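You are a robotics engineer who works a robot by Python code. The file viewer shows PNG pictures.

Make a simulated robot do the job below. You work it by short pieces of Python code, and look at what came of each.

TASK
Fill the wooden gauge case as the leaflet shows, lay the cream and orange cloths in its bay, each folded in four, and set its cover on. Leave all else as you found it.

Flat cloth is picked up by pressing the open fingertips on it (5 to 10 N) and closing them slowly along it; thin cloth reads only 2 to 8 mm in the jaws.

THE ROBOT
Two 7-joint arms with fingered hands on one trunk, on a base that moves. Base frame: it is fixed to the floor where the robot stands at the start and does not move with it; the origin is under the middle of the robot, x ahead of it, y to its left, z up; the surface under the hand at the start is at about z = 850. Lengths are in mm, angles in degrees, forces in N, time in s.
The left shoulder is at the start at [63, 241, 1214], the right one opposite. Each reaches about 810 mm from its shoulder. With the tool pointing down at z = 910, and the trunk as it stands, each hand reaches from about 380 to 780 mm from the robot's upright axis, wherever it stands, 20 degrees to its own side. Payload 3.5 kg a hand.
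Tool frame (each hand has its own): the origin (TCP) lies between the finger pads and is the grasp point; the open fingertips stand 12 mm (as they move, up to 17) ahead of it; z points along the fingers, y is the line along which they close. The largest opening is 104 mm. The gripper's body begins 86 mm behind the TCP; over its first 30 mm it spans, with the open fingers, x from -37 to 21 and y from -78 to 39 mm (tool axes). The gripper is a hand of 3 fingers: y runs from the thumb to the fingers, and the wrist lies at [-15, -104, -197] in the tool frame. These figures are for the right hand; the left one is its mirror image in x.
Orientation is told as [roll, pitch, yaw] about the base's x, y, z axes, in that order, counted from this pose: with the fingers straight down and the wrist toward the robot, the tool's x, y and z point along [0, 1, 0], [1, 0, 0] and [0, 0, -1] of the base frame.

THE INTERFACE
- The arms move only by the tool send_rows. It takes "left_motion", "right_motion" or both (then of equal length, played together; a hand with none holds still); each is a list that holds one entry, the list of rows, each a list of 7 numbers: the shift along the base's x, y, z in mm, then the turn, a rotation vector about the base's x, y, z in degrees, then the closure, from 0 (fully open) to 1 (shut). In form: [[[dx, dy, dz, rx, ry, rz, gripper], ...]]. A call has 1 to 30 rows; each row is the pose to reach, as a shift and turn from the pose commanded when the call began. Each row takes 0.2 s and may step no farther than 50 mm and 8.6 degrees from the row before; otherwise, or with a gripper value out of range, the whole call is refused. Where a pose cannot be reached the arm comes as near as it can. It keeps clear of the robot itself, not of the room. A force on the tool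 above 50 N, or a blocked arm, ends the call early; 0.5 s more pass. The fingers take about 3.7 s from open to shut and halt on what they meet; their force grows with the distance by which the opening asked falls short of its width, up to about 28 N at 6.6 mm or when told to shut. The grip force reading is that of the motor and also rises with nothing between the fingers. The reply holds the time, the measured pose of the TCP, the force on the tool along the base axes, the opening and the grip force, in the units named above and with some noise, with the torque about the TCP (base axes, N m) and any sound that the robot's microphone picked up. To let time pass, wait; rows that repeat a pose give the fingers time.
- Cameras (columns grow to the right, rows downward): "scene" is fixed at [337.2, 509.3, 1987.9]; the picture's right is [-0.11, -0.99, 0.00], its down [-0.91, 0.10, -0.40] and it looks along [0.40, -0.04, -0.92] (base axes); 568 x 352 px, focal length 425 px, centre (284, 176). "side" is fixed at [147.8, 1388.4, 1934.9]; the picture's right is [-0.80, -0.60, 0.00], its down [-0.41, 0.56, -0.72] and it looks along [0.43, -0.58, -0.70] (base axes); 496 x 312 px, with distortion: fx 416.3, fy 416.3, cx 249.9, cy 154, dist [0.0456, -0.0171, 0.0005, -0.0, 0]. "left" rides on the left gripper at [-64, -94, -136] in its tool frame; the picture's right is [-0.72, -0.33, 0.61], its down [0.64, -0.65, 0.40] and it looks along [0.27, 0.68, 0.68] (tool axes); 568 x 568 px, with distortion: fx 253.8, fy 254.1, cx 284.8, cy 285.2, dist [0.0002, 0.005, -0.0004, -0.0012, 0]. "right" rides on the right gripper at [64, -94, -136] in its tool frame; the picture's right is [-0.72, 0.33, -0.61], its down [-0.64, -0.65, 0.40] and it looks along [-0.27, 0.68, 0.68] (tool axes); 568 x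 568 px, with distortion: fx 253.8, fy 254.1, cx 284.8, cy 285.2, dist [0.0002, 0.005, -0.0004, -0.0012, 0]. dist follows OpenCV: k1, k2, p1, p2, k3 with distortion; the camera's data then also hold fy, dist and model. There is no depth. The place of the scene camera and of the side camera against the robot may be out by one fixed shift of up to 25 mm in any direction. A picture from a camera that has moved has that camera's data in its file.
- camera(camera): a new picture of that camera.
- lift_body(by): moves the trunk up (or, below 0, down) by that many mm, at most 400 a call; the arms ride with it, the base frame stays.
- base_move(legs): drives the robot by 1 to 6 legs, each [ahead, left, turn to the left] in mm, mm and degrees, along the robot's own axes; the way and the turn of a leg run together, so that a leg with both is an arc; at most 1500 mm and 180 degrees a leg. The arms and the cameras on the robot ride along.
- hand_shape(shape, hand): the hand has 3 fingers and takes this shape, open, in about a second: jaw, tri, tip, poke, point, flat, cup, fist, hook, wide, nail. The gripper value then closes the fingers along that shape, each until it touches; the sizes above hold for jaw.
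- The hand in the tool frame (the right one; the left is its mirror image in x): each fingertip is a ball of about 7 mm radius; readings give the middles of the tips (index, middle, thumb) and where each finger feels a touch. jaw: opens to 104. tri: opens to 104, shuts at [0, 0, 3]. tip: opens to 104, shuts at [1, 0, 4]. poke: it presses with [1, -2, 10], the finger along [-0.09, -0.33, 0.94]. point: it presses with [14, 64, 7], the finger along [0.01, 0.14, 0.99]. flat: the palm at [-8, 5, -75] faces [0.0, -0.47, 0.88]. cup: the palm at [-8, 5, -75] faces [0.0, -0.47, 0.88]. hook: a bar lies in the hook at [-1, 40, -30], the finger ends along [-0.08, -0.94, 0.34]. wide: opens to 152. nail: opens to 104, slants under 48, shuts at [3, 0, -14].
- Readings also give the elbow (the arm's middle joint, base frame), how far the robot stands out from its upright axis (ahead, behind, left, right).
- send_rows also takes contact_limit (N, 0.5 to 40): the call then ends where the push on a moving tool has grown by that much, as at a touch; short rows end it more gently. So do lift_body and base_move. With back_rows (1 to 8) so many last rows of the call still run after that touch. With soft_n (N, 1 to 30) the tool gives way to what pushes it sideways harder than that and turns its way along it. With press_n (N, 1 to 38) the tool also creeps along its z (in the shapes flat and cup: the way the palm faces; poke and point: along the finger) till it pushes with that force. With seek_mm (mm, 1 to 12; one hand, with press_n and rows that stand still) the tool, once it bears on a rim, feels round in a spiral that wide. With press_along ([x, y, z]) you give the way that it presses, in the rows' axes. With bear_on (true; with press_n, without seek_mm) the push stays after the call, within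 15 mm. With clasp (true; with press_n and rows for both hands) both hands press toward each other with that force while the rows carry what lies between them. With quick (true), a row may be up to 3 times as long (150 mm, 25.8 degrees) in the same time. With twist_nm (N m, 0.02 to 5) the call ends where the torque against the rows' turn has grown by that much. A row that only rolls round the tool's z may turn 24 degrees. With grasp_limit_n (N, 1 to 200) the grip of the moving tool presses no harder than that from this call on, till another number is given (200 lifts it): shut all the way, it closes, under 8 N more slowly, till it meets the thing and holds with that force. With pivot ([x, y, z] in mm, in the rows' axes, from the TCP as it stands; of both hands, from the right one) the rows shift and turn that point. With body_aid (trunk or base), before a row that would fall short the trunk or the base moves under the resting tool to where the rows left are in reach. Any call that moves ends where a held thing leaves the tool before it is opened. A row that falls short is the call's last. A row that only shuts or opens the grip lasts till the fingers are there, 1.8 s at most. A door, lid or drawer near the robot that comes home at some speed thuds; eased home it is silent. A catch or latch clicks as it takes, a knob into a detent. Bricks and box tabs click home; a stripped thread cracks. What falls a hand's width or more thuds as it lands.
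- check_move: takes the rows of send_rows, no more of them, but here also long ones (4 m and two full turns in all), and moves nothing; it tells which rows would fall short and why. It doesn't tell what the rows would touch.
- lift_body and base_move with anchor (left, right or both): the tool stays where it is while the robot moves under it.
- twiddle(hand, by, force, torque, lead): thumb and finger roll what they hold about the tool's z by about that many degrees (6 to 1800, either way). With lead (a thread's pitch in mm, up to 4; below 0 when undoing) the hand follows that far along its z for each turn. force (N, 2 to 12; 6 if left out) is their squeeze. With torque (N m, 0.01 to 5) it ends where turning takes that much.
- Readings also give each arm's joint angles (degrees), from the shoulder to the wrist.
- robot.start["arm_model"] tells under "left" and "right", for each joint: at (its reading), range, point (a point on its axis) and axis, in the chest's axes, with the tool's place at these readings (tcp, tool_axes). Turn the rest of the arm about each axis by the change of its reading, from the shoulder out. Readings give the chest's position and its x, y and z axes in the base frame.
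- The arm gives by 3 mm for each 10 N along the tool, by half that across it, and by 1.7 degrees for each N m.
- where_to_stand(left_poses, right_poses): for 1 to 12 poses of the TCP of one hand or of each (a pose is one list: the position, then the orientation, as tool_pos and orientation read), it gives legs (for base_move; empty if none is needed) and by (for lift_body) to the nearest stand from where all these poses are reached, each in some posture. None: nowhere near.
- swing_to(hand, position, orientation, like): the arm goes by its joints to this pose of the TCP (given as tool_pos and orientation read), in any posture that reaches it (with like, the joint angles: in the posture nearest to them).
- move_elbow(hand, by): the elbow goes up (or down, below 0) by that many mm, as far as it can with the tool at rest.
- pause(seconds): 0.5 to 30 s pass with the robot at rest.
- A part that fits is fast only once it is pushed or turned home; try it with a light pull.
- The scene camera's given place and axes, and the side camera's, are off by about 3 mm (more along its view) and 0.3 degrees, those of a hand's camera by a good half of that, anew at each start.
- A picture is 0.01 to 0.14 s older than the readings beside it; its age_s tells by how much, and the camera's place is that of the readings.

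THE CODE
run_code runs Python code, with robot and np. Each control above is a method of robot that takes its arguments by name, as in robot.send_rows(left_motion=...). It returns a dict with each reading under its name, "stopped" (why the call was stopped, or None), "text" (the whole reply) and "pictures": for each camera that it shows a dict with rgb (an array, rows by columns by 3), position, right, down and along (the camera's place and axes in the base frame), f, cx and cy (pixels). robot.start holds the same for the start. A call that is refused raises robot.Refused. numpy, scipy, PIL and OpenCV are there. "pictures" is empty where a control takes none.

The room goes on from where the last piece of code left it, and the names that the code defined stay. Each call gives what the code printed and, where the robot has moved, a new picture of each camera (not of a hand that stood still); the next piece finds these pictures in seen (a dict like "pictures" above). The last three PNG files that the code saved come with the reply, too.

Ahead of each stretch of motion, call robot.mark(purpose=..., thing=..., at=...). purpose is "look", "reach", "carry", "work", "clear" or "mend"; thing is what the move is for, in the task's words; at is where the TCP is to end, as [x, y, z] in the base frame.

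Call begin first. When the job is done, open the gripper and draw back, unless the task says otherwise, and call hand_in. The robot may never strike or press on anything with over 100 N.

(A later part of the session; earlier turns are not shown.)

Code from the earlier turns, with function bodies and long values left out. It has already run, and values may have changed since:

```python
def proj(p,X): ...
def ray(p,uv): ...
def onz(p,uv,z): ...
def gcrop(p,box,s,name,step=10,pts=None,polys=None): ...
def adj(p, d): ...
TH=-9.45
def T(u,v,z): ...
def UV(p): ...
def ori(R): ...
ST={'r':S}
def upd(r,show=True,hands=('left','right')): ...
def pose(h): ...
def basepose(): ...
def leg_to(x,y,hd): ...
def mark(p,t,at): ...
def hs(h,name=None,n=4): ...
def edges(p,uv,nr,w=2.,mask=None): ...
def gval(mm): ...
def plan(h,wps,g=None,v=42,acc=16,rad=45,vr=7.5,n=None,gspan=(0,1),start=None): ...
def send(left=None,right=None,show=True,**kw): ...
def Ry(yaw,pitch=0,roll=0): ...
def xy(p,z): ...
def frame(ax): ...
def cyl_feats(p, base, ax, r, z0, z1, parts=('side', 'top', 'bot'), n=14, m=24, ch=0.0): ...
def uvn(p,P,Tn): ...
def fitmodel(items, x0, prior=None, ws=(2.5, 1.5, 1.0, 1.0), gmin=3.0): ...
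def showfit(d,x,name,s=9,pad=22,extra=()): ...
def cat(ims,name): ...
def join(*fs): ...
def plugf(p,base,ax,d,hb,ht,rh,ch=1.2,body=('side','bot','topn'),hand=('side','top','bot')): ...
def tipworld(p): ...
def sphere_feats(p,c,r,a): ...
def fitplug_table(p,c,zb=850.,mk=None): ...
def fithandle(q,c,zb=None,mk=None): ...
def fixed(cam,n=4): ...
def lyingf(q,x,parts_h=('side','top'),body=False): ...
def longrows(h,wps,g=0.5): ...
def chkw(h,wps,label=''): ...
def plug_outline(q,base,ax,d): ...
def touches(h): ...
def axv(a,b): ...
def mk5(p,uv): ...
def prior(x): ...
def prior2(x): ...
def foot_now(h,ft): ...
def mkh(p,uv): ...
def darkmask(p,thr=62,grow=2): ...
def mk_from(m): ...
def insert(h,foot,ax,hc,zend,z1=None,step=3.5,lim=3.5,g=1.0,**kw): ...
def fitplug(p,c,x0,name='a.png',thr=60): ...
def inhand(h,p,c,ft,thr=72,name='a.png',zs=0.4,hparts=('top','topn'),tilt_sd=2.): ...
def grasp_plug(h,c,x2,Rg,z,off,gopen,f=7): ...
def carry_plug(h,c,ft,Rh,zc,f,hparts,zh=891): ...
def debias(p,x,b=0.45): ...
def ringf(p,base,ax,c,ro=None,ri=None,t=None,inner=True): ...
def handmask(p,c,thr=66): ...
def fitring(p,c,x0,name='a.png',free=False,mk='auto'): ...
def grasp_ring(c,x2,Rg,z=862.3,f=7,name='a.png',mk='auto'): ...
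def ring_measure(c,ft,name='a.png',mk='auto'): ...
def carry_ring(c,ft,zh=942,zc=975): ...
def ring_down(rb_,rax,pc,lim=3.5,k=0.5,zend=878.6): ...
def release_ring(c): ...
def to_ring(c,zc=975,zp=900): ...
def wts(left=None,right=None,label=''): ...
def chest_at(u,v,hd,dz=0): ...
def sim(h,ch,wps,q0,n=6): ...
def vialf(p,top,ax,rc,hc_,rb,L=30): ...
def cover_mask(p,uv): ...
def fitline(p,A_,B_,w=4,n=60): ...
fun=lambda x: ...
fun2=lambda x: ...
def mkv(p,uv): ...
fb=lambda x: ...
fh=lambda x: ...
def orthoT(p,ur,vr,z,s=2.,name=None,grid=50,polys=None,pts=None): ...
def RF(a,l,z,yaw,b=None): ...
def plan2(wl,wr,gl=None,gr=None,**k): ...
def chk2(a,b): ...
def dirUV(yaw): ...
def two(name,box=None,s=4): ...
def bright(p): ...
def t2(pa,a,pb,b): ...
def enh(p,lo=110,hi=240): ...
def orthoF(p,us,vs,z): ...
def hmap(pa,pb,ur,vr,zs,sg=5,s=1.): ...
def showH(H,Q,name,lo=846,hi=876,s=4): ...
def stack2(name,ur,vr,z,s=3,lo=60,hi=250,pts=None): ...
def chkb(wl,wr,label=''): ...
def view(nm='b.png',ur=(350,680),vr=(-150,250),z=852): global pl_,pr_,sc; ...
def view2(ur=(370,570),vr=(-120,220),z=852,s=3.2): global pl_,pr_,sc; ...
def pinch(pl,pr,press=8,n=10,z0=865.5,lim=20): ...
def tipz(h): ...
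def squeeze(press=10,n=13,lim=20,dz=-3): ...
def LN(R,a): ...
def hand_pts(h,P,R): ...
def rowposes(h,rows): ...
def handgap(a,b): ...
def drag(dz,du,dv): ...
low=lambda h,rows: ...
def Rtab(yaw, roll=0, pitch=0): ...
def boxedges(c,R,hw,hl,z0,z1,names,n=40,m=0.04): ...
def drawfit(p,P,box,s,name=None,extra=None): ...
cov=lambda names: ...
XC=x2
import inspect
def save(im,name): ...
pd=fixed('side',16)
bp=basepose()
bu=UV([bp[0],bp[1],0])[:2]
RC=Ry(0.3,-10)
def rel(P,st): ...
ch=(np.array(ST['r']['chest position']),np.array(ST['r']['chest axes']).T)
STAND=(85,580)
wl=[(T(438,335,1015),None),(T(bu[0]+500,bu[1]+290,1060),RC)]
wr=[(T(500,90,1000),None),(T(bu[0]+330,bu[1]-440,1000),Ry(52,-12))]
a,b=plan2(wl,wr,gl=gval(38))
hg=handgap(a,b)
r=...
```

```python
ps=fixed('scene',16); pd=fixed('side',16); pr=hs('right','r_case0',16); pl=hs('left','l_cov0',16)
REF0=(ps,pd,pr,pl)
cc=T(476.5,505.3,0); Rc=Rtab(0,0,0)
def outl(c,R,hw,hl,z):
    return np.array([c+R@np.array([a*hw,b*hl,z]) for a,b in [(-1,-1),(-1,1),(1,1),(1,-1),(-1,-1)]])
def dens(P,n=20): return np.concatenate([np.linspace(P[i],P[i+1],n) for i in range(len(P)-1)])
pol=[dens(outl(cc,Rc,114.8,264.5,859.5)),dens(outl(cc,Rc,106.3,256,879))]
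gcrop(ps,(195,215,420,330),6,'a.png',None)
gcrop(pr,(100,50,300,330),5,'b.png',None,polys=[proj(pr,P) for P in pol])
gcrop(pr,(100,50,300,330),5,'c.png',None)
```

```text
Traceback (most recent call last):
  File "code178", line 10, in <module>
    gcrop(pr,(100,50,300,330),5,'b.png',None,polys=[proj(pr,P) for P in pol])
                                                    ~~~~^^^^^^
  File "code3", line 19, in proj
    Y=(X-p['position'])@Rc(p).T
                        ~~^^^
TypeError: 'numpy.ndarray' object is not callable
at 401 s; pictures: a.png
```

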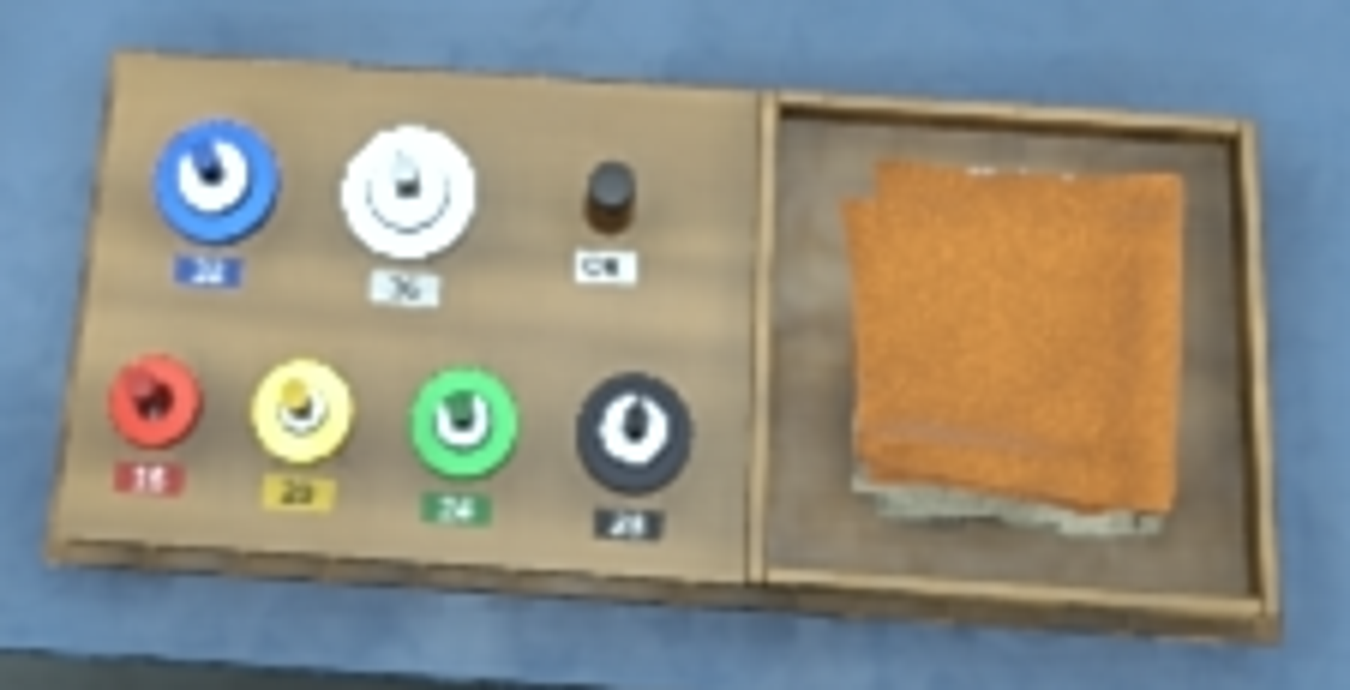

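```python
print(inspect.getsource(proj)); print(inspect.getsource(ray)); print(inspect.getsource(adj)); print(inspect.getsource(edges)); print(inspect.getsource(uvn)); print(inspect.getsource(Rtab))
def Rc(p): return np.array([p['right'],p['down'],p['along']])
print(proj(ps,T(821,980,971.5)))
gcrop(pr,(100,50,300,330),5,'b.png',None,polys=[proj(pr,P) for P in pol])
gcrop(pr,(100,50,300,330),5,'c.png',None)
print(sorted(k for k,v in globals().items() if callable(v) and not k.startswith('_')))
```

```text
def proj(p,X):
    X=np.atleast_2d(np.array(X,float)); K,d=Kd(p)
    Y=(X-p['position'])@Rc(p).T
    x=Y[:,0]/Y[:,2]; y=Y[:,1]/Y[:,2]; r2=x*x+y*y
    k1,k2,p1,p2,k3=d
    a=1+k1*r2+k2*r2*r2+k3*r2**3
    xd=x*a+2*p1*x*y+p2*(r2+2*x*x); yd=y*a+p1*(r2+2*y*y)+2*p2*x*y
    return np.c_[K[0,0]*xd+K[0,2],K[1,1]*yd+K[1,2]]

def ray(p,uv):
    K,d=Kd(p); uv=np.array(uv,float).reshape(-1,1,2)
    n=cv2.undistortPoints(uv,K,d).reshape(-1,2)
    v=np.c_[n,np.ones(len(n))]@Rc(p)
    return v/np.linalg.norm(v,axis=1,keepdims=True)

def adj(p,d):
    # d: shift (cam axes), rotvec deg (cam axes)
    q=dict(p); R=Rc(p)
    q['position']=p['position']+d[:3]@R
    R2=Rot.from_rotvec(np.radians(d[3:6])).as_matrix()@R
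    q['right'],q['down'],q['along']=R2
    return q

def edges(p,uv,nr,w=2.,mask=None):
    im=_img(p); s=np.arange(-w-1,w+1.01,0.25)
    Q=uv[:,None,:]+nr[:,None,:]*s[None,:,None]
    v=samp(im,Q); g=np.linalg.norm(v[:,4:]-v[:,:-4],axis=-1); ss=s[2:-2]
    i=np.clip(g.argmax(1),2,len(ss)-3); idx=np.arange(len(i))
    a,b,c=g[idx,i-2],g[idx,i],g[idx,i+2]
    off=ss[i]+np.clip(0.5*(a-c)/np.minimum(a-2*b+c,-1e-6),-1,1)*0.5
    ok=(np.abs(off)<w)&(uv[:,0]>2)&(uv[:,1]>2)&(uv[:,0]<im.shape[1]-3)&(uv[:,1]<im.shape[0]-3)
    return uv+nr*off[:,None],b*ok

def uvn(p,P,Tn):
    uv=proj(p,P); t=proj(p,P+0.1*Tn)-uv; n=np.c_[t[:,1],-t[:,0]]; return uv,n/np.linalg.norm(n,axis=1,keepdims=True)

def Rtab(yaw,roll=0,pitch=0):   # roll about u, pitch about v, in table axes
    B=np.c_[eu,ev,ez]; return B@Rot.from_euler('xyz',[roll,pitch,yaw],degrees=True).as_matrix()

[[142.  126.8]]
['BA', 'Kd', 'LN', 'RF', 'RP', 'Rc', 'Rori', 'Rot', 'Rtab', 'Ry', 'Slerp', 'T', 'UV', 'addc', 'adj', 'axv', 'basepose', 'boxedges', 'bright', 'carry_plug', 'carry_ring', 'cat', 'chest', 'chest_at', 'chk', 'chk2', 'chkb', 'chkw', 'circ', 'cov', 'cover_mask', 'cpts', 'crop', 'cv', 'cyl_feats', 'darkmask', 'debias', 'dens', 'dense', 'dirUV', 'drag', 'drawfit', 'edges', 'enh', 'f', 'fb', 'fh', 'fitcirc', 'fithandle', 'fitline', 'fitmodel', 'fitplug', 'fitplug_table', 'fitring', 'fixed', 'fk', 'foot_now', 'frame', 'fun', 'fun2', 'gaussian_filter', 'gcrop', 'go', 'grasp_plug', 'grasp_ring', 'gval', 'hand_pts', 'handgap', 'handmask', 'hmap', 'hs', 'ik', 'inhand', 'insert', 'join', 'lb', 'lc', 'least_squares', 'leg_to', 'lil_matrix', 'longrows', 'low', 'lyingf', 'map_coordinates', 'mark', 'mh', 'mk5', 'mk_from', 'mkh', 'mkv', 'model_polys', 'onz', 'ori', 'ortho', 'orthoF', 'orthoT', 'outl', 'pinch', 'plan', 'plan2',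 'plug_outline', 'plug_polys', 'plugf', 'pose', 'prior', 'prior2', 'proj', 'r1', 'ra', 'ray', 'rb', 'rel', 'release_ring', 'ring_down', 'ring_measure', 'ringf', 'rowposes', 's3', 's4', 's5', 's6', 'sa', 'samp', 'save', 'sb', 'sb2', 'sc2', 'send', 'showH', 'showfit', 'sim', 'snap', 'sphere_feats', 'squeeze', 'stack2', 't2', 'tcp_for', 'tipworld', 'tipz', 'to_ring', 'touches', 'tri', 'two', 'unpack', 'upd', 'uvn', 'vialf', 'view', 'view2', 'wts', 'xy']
at 401 s; pictures: b.png, c.png
```

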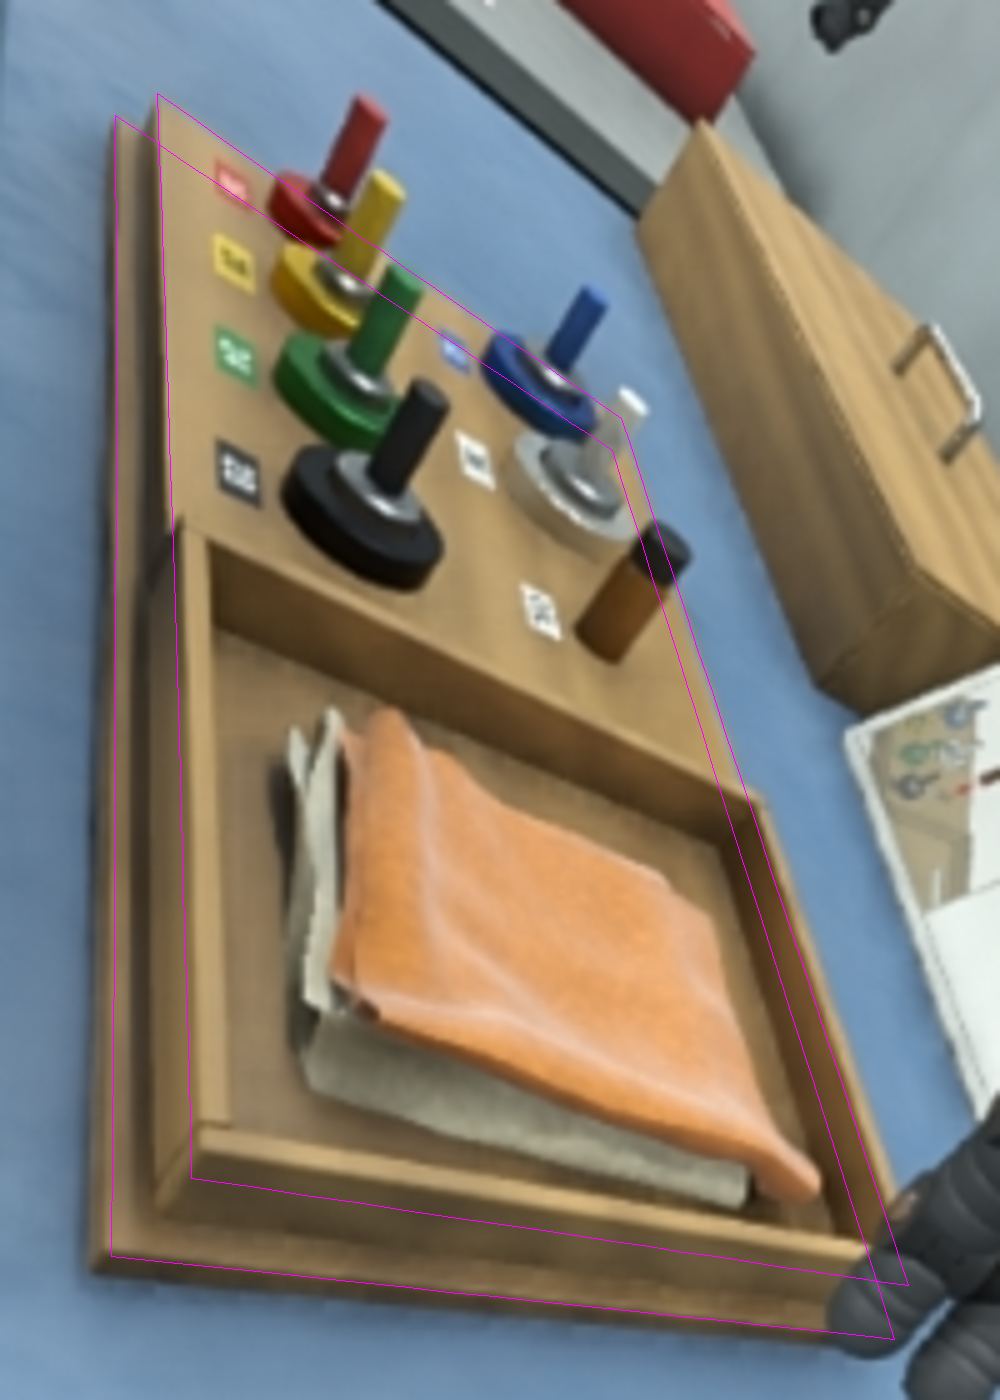

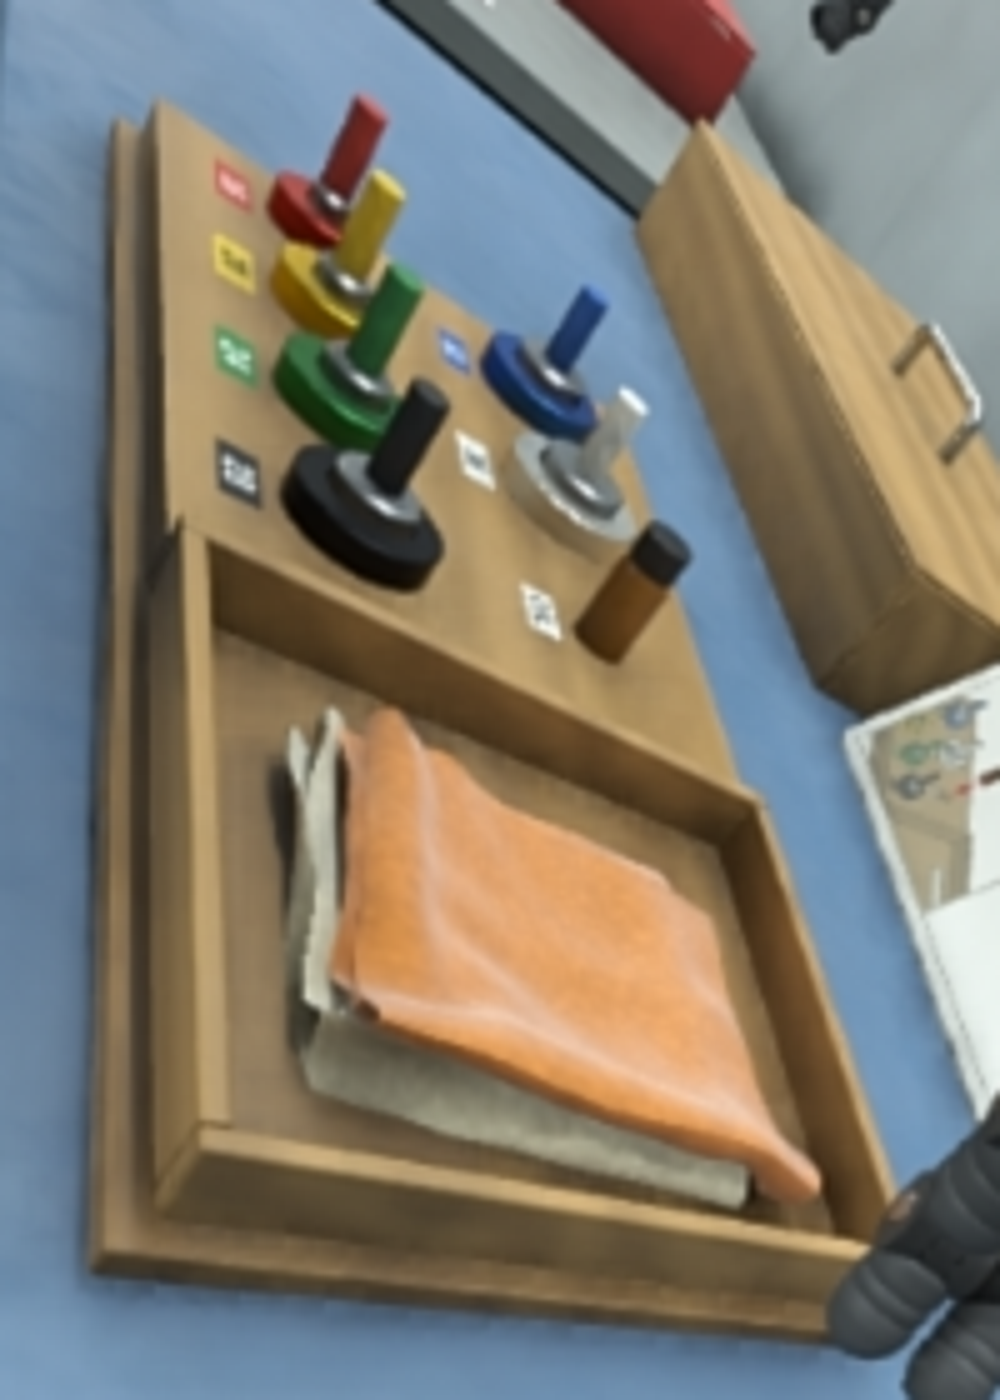

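```python
Rv=Rtab(XC[2]); cvc=T(XC[0],XC[1],0)
polc=[dens(outl(cvc,Rv,XC[3]/2,XC[4]/2,850)),dens(outl(cvc,Rv,XC[3]/2,XC[4]/2,850+XC[5]))]
def barpoly(c,R,zt,h=36,hl=55): return dens(np.array([c+R@np.array(q,float) for q in [(0,-hl,zt),(0,-hl,zt+h),(0,hl,zt+h),(0,hl,zt)]]))
bpz=barpoly(cvc,Rv,938.3)
gcrop(pl,(170,140,500,450),3.5,'a.png',None,polys=[proj(pl,P) for P in polc+[bpz]])
im1=gcrop(pl,(260,240,320,290),12,None,10,polys=[proj(pl,bpz)])
im2=gcrop(pr,(265,100,310,150),12,None,10,polys=[proj(pr,bpz)])
im3=gcrop(pd,(135,145,190,190),12,None,10,polys=[proj(pd,bpz)])
im4=gcrop(ps,(130,115,195,145),12,None,10,polys=[proj(ps,bpz)])
cat([im1,im2],'b.png'); cat([im3,im4],'c.png')
```

```text
at 401 s; pictures: a.png, b.png, c.png
```

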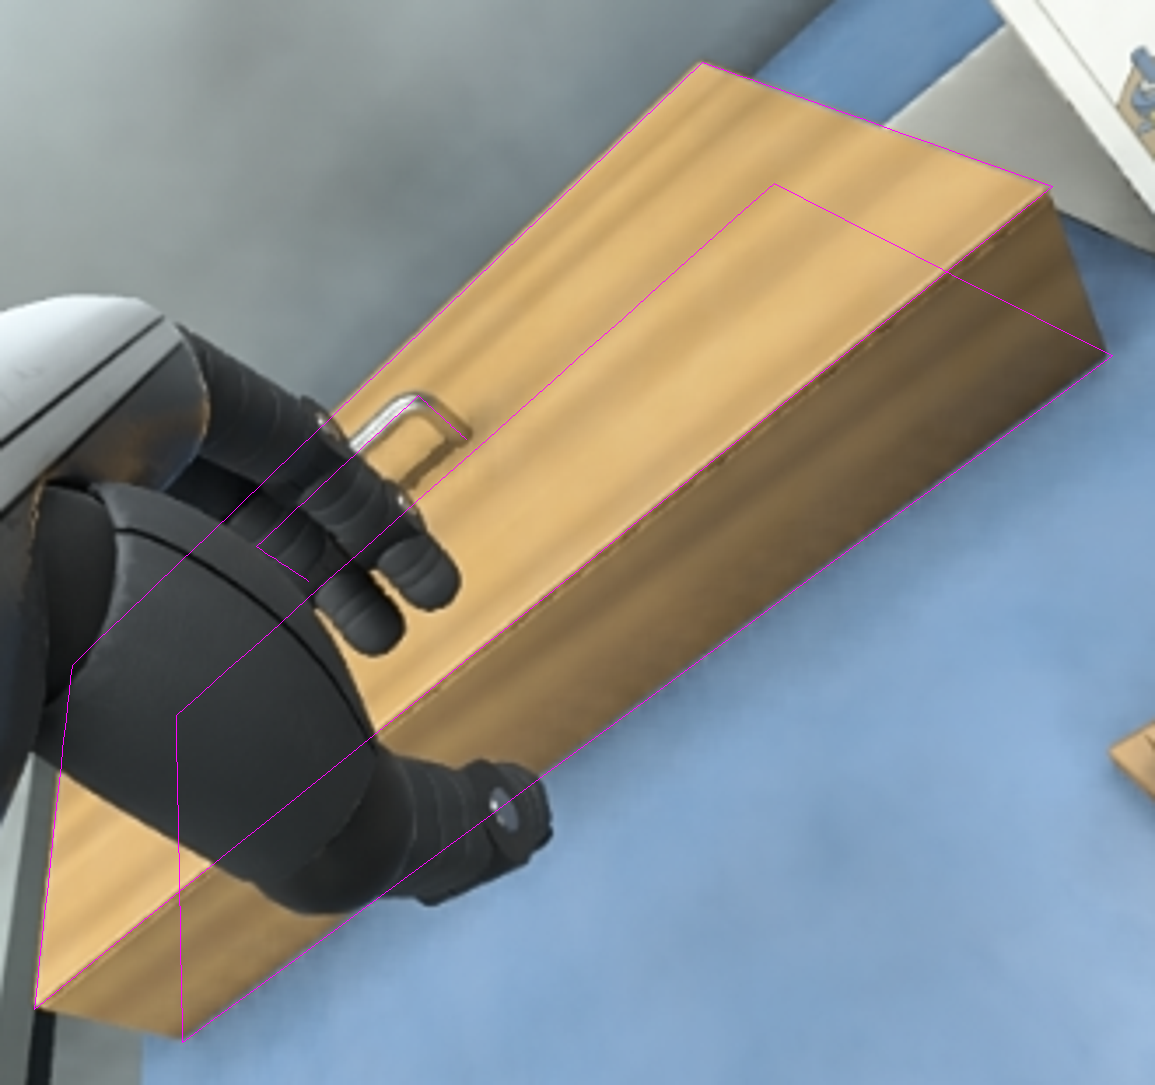

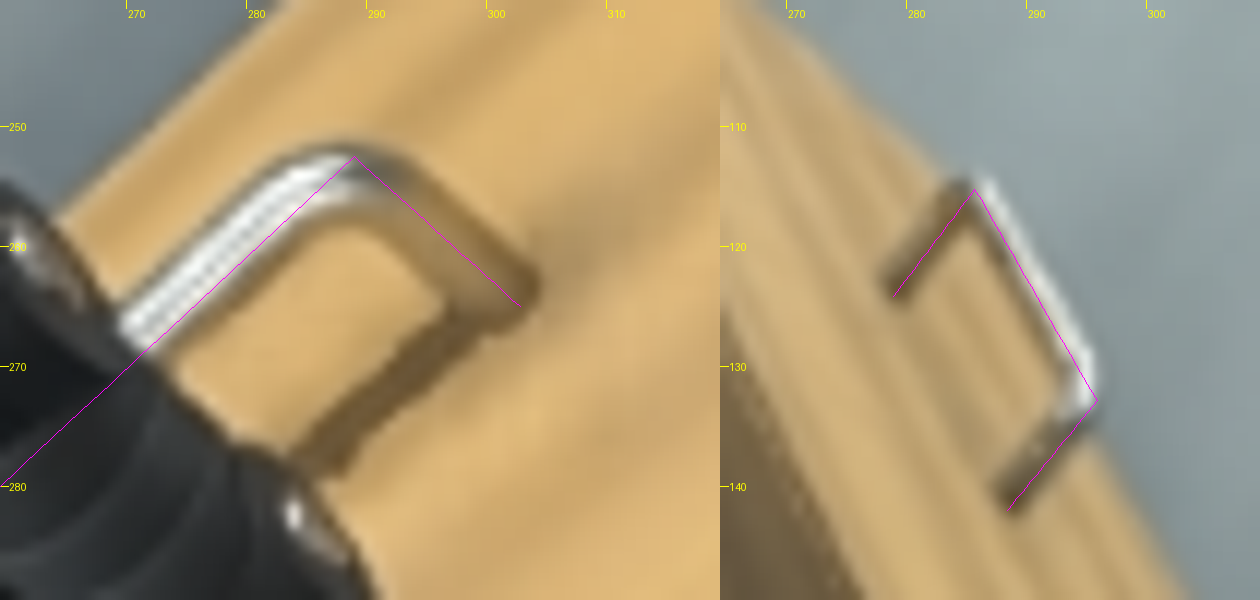

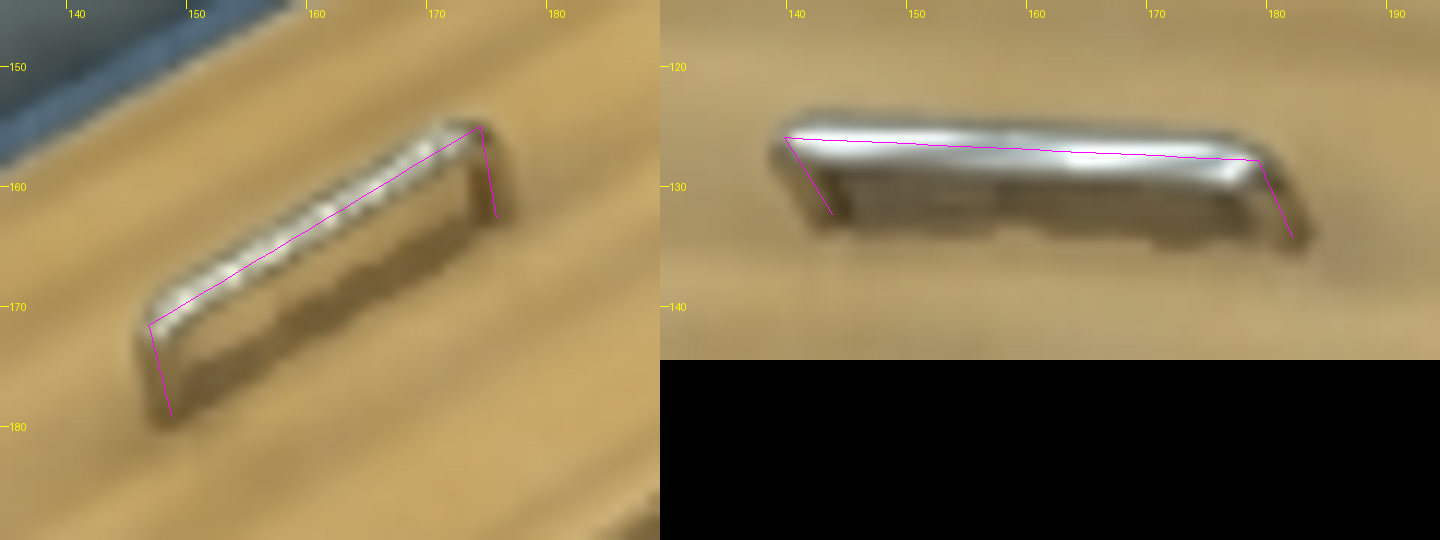

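```python
RC=Ry(0.4,-10)
PG=T(822.5,929.3,971.5)
wp=[(T(812,929.3,1045),RC),(PG,RC)]
rows=plan('left',wp,rad=45,acc=12)
P_,R_=pose('left')
print([np.round(UV(P_+np.array(x[:3]))).tolist() for x in rows])
print(robot.check_move(left_motion=[rows])['text'])
mark('reach','the handle of the cover',PG)
r=send(left=rows)
pl1=hs('left','l_bar',6)
gcrop(pl1,(180,200,420,440),4,'a.png',None,polys=[proj(pl1,bpz)])
print(ST['r']['chest position'])
```

```text
[[591.0, 868.0, 1060.0], [607.0, 872.0, 1059.0], [634.0, 880.0, 1057.0], [671.0, 890.0, 1055.0], [710.0, 901.0, 1052.0], [748.0, 912.0, 1049.0], [787.0, 922.0, 1045.0], [814.0, 929.0, 1021.0], [819.0, 929.0, 993.0], [822.0, 929.0, 977.0], [822.0, 929.0, 972.0]]
every row is in reach
left fingertips at the last pose, as now bent (base frame): [[989.0, 772.0, 972.0], [992.0, 789.0, 972.0], [938.0, 786.0, 964.0]]
t=403.5 stop=None
 left pos [963.8 782.6 971.4] uv [822.2 930.2 971.4] ori [-0.2 -9.9 -9.2] F [0.3 0.5 2. ] M [0.03, 0.21, -0.03] gap 37.7 gf 0.0 elbow [ 565.  888. 1199.] q [  94.5   34.5 -103.    46.1   84.   -32.9   20.1]
 | left joints allow a turn about the tool's z of: [0.0, -60.0]
[221.1, 551.7, 1218.5]
at 403 s; pictures: scene, left, side, a.png
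```

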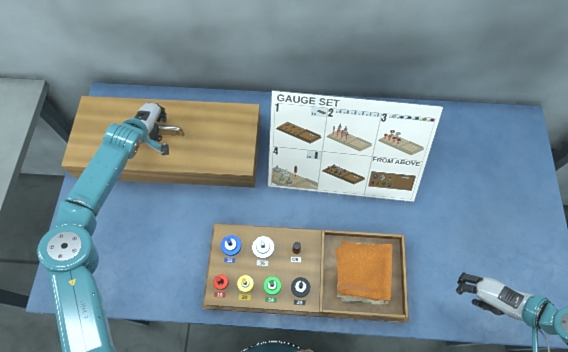

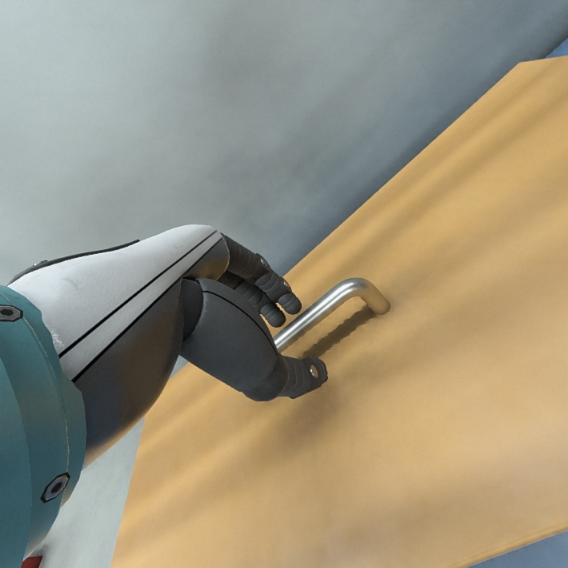

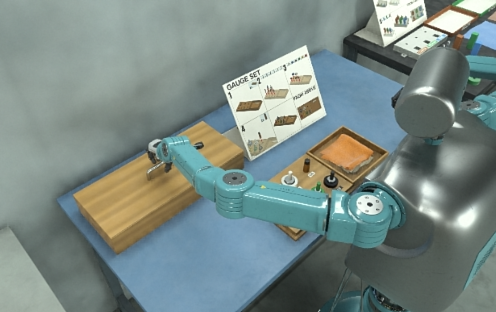

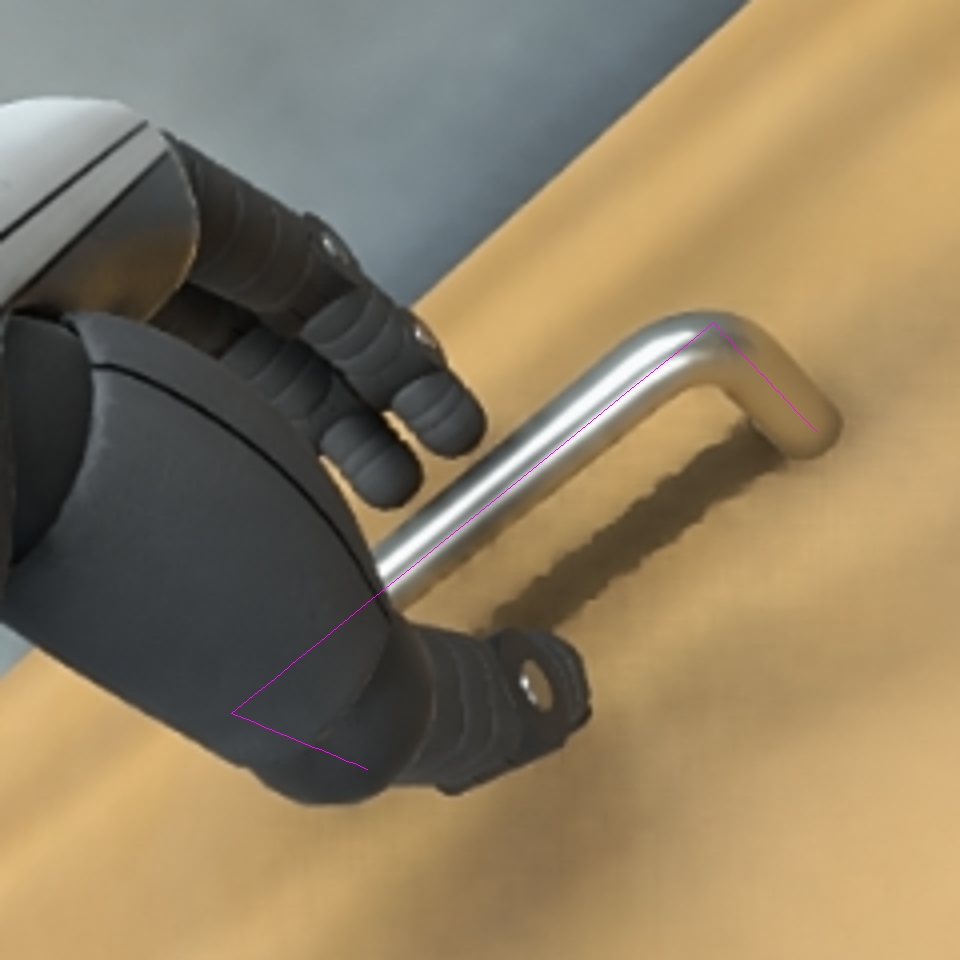

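```python
F0c=np.array(ST['r']['left_ft_force']); M0c=np.array(ST['r']['left_moment'])
r=send(left=[[0,0,0,0,0,0,1.0]]*2,grasp_limit_n=200)
print(r['text'])
pl2=hs('left','l_bar2',6)
gcrop(pl2,(180,200,420,440),4,'a.png',None,polys=[proj(pl2,bpz)])
```

```text
t=406.6 stop=None
 left pos [963.9 781.7 971.8] uv [822.5 929.4 971.8] ori [-0.2 -9.8 -9.3] F [ 0.5  0.6 -0.4] M [-0.05, 0.15, -0.06] gap 0.0 gf 28.3 elbow [ 565.  889. 1200.] q [  94.6   34.6 -103.    46.4   83.7  -33.1   20.5]
 | left_mean force: [0.3, 0.39, 1.02] ; left_touch: [[-5.2, 3.4, -3.6], [11.4, 3.8, -6.0], [-0.7, -1.8, -6.2]] ; right_mean force: [-0.31, 0.92, -0.14] ; left joints allow a turn about the tool's z of: [0.0, -60.0]
clock: 406.6
left_tool_pos: [963.9, 781.7, 971.8]
left_orientation: [-0.2, -9.8, -9.3]
left_ft_force: [0.5, 0.6, -0.4]
left_mean force: [0.3, 0.39, 1.02]
left_moment: [-0.05, 0.15, -0.06]
left_finger_gap: 0.0
left_grasp_force: 28.3
left_shape: jaw
left_fingertips: [[-6.5, 4.6, 2.6], [12.8, -0.6, 2.6], [0.6, -4.3, 1.3]]
left_touch: [[-5.2, 3.4, -3.6], [11.4, 3.8, -6.0], [-0.7, -1.8, -6.2]]
left_joint angles: [94.6, 34.6, -103.0, 46.4, 83.7, -33.1, 20.5]
left_elbow: [565.0, 889.0, 1200.0]
right_tool_pos: [431.7, 67.7, 999.6]
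right_orientation: [0.0, -12.0, 42.5]
right_ft_force: [-0.3, 0.9, -0.1]
right_mean force: [-0.31, 0.92, -0.14]
right_moment: [-0.13, -0.02, -0.12]
right_finger_gap: 25.5
right_grasp_force: 0.1
right_shape: jaw
right_fingertips: [[5.7, 20.3, 4.6], [-10.7, 20.4, 3.9], [-0.7, -20.6, 3.1]]
right_joint angles: [74.0, 111.4, -83.9, 110.3, 143.3, -51.2, -78.5]
right_elbow: [79.0, 36.0, 1251.0]
left joints allow a turn about the tool's z of: [0.0, -60.0]
trunk travel left (down, up): [-311.0, 443.0]
robot x, y, heading: [181.9, 558.4, -9.6]
stands out: [780.0, 240.0, 450.0, 630.0]
chest position: [221.9, 552.0, 1218.4]
chest axes: [[0.9795, -0.1631, -0.1182], [0.1642, 0.9864, -0.0003], [0.1167, -0.0191, 0.993]]
at 407 s; pictures: scene, left, side, a.png
```

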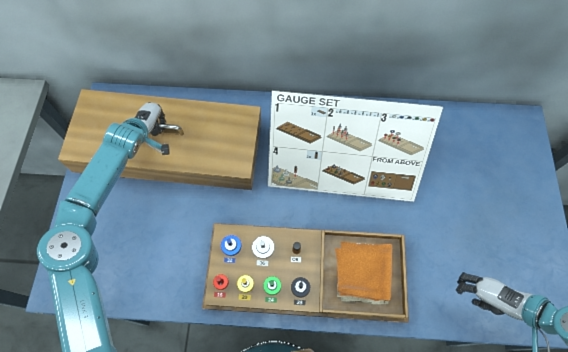

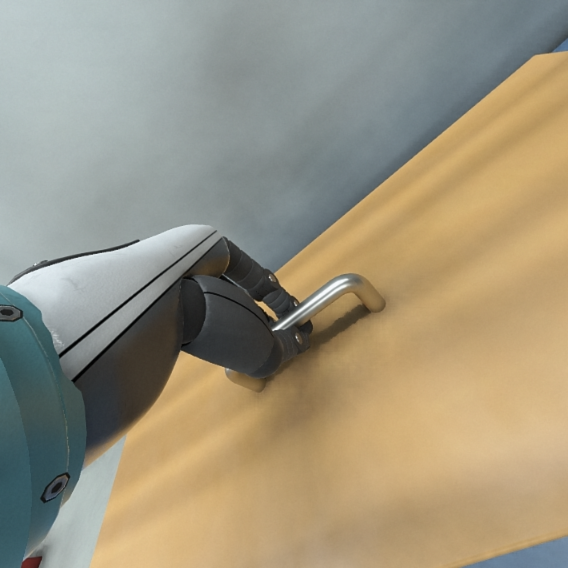

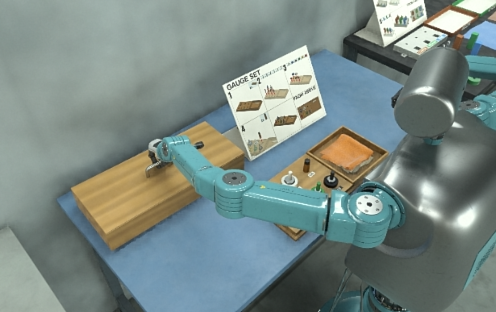

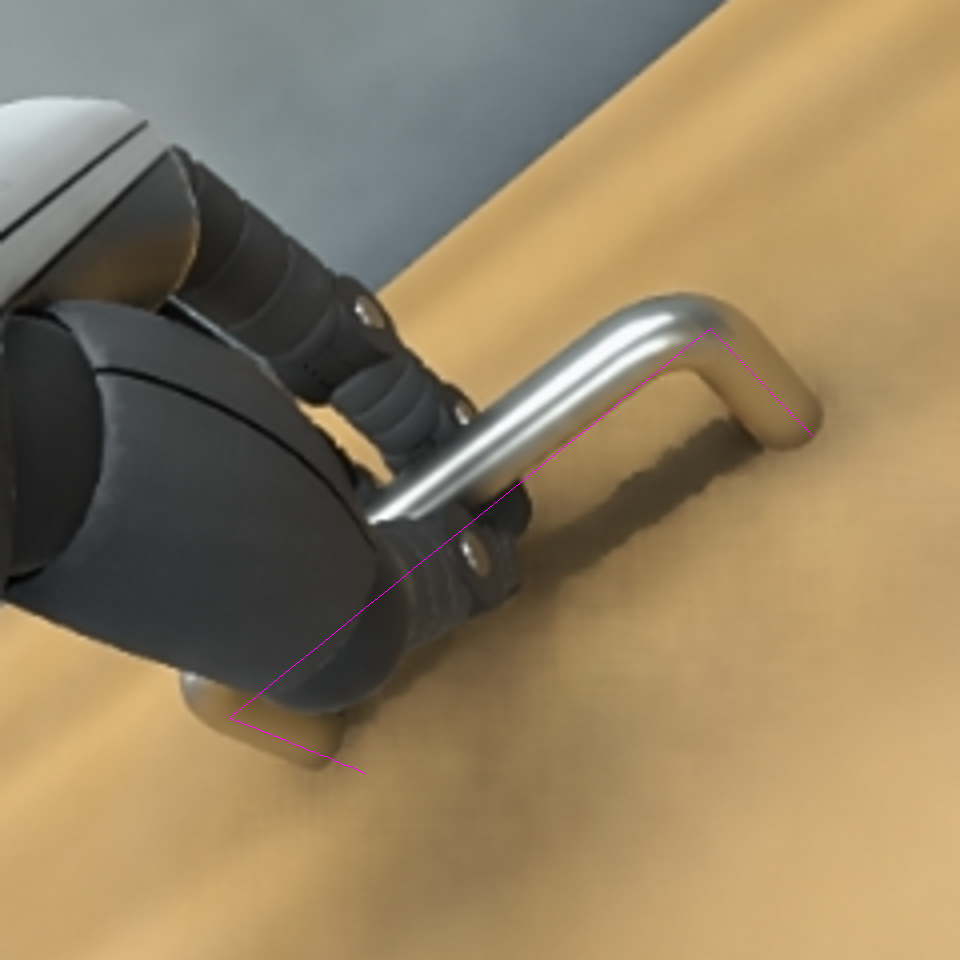

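```python
CW,CL,CH=XC[3]/2,XC[4]/2,XC[5]
def cv6(names):
    # x=[u,v,zbottom,yaw,roll,pitch] ; origin at middle of the cover's bottom
    return lambda x: boxedges(T(x[0],x[1],x[2]),Rtab(x[3],x[4],x[5]),CW,CL,0,CH,names)
def cvpolys(x):
    c=T(x[0],x[1],x[2]); R=Rtab(x[3],x[4],x[5])
    return [dens(outl(c,R,CW,CL,0)),dens(outl(c,R,CW,CL,CH)),barpoly(c,R,CH)]
ps=fixed('scene',8); pd=fixed('side',8); pr=hs('right',None,8); pl=hs('left',None,8)
x0=[822,930,853,-2.5,0,0]
gcrop(ps,(45,75,275,200),5,'a.png',None,polys=[proj(ps,P) for P in cvpolys(x0)])
gcrop(pd,(55,110,260,265),5,'b.png',None,polys=[proj(pd,P) for P in cvpolys(x0)])
gcrop(pl,(0,0,568,568),2,'c.png',None,polys=[proj(pl,P) for P in cvpolys(x0)[1:]])
```

```text
at 407 s; pictures: a.png, b.png, c.png
```

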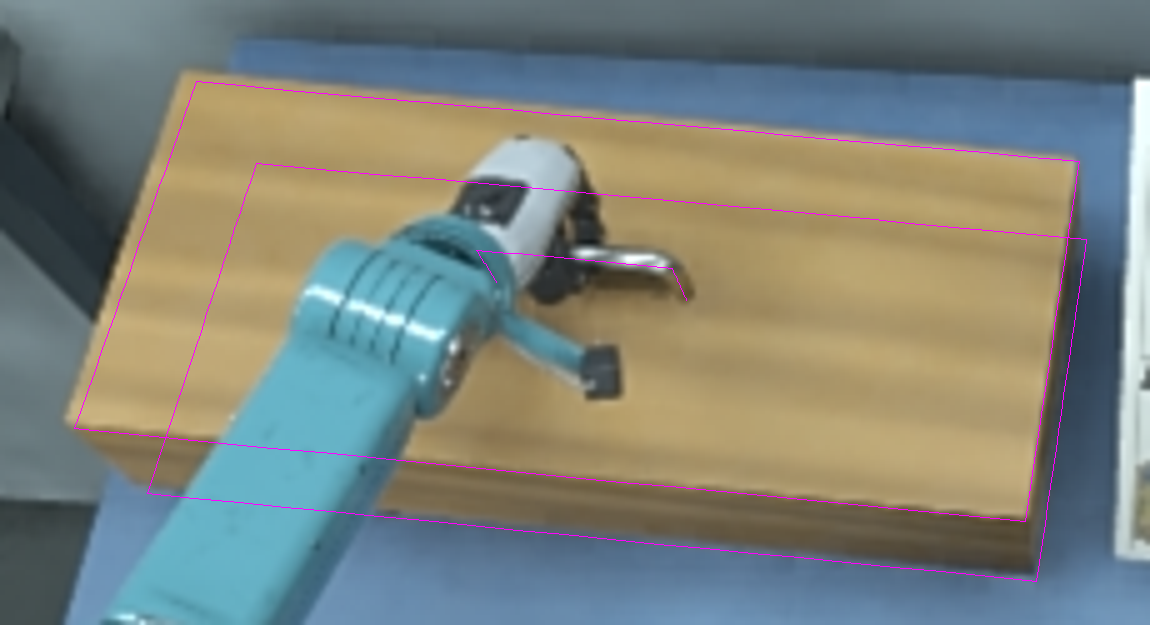

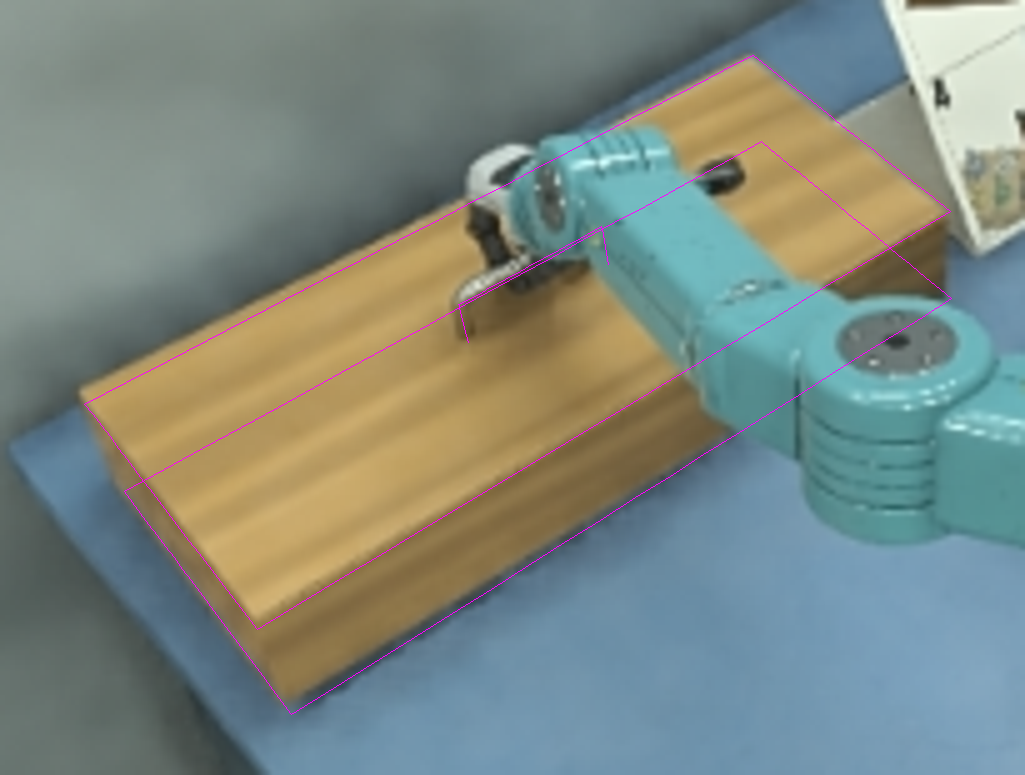

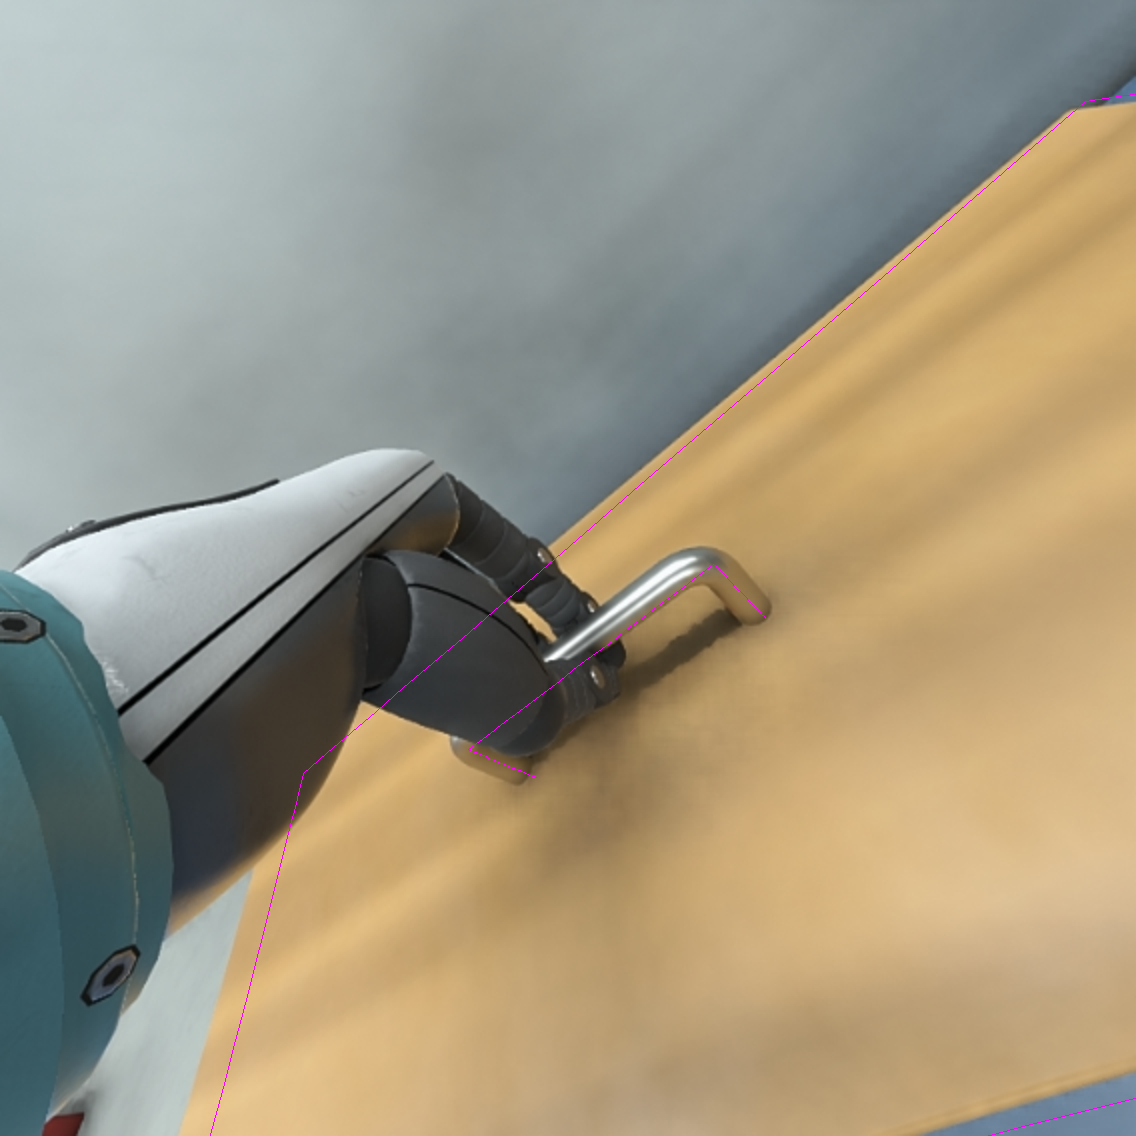

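```python
from scipy.optimize import least_squares
# corner-based start
obs=[(ps,(1,1,1),(45+181/5-.5,75+70/5-.5)),(ps,(-1,1,1),(45+64/5-.5,75+420/5-.5)),(ps,(1,-1,1),(45+1078/5-.5,75+160/5-.5)),(ps,(-1,-1,1),(45+1026/5-.5,75+521/5-.5)),
     (pd,(1,1,1),(55+79/5-.5,110+391/5-.5)),(pd,(-1,1,1),(55+256/5-.5,110+620/5-.5)),(pd,(-1,1,0),(55+288/5-.5,110+706/5-.5)),(pd,(-1,-1,1),(55+947/5-.5,110+211/5-.5)),(pl,(1,-1,1),(1072/2-.5,109/2-.5))]
def cornerfit(obs,x0):
    def f(x):
        c=T(x[0],x[1],x[2]); R=Rtab(x[3],x[4],x[5])
        return np.concatenate([proj(p,c+R@np.array([k[0]*CW,k[1]*CL,k[2]*CH]))[0]-np.array(uv) for p,k,uv in obs])
    o=least_squares(f,x0); return o.x,o.fun
x1,res_=cornerfit(obs,x0); print(x1,res_)
items=[(ps,cv6(['tF','tL','tR',('tN',.03,.6),('tN',.86,.97),('bN',.03,.68),'vNR']),None),
       (pd,cv6([('tF',.5,.97),('tF',.03,.2),'tL','tR',('tN',.45,.97),('bN',.45,.97),'bL','vFL']),None),
       (pl,cv6([('tF',.03,.42),('tL',.25,.55),('tN',.3,.45)]),None)]
x2,sd,data,res_=fitmodel(items,x1); print(np.round(x2,2),np.round(sd,2),res_)
gcrop(ps,(45,75,275,200),5,'a.png',None,polys=[proj(ps,P) for P in cvpolys(x2)])
gcrop(pl,(0,0,568,568),2,'c.png',None,polys=[proj(pl,P) for P in cvpolys(x2)[1:]])
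```

```text
[823.6 933.1 858.8  -1.9   1.7  -0.6] [ 0.1  0.  -0.   0.6 -0.2 -0.6  0.3 -0.5 -0.4  0.2 -0.1 -0.3 -0.5  0.1  0.2  0.2  0.2  0.1]
[823.6 932.9 859.2  -2.    1.6  -0.9] [0.1 0.1 0.1 0.  0.  0.1] 0.13531914743530646
at 407 s; pictures: a.png, c.png
```

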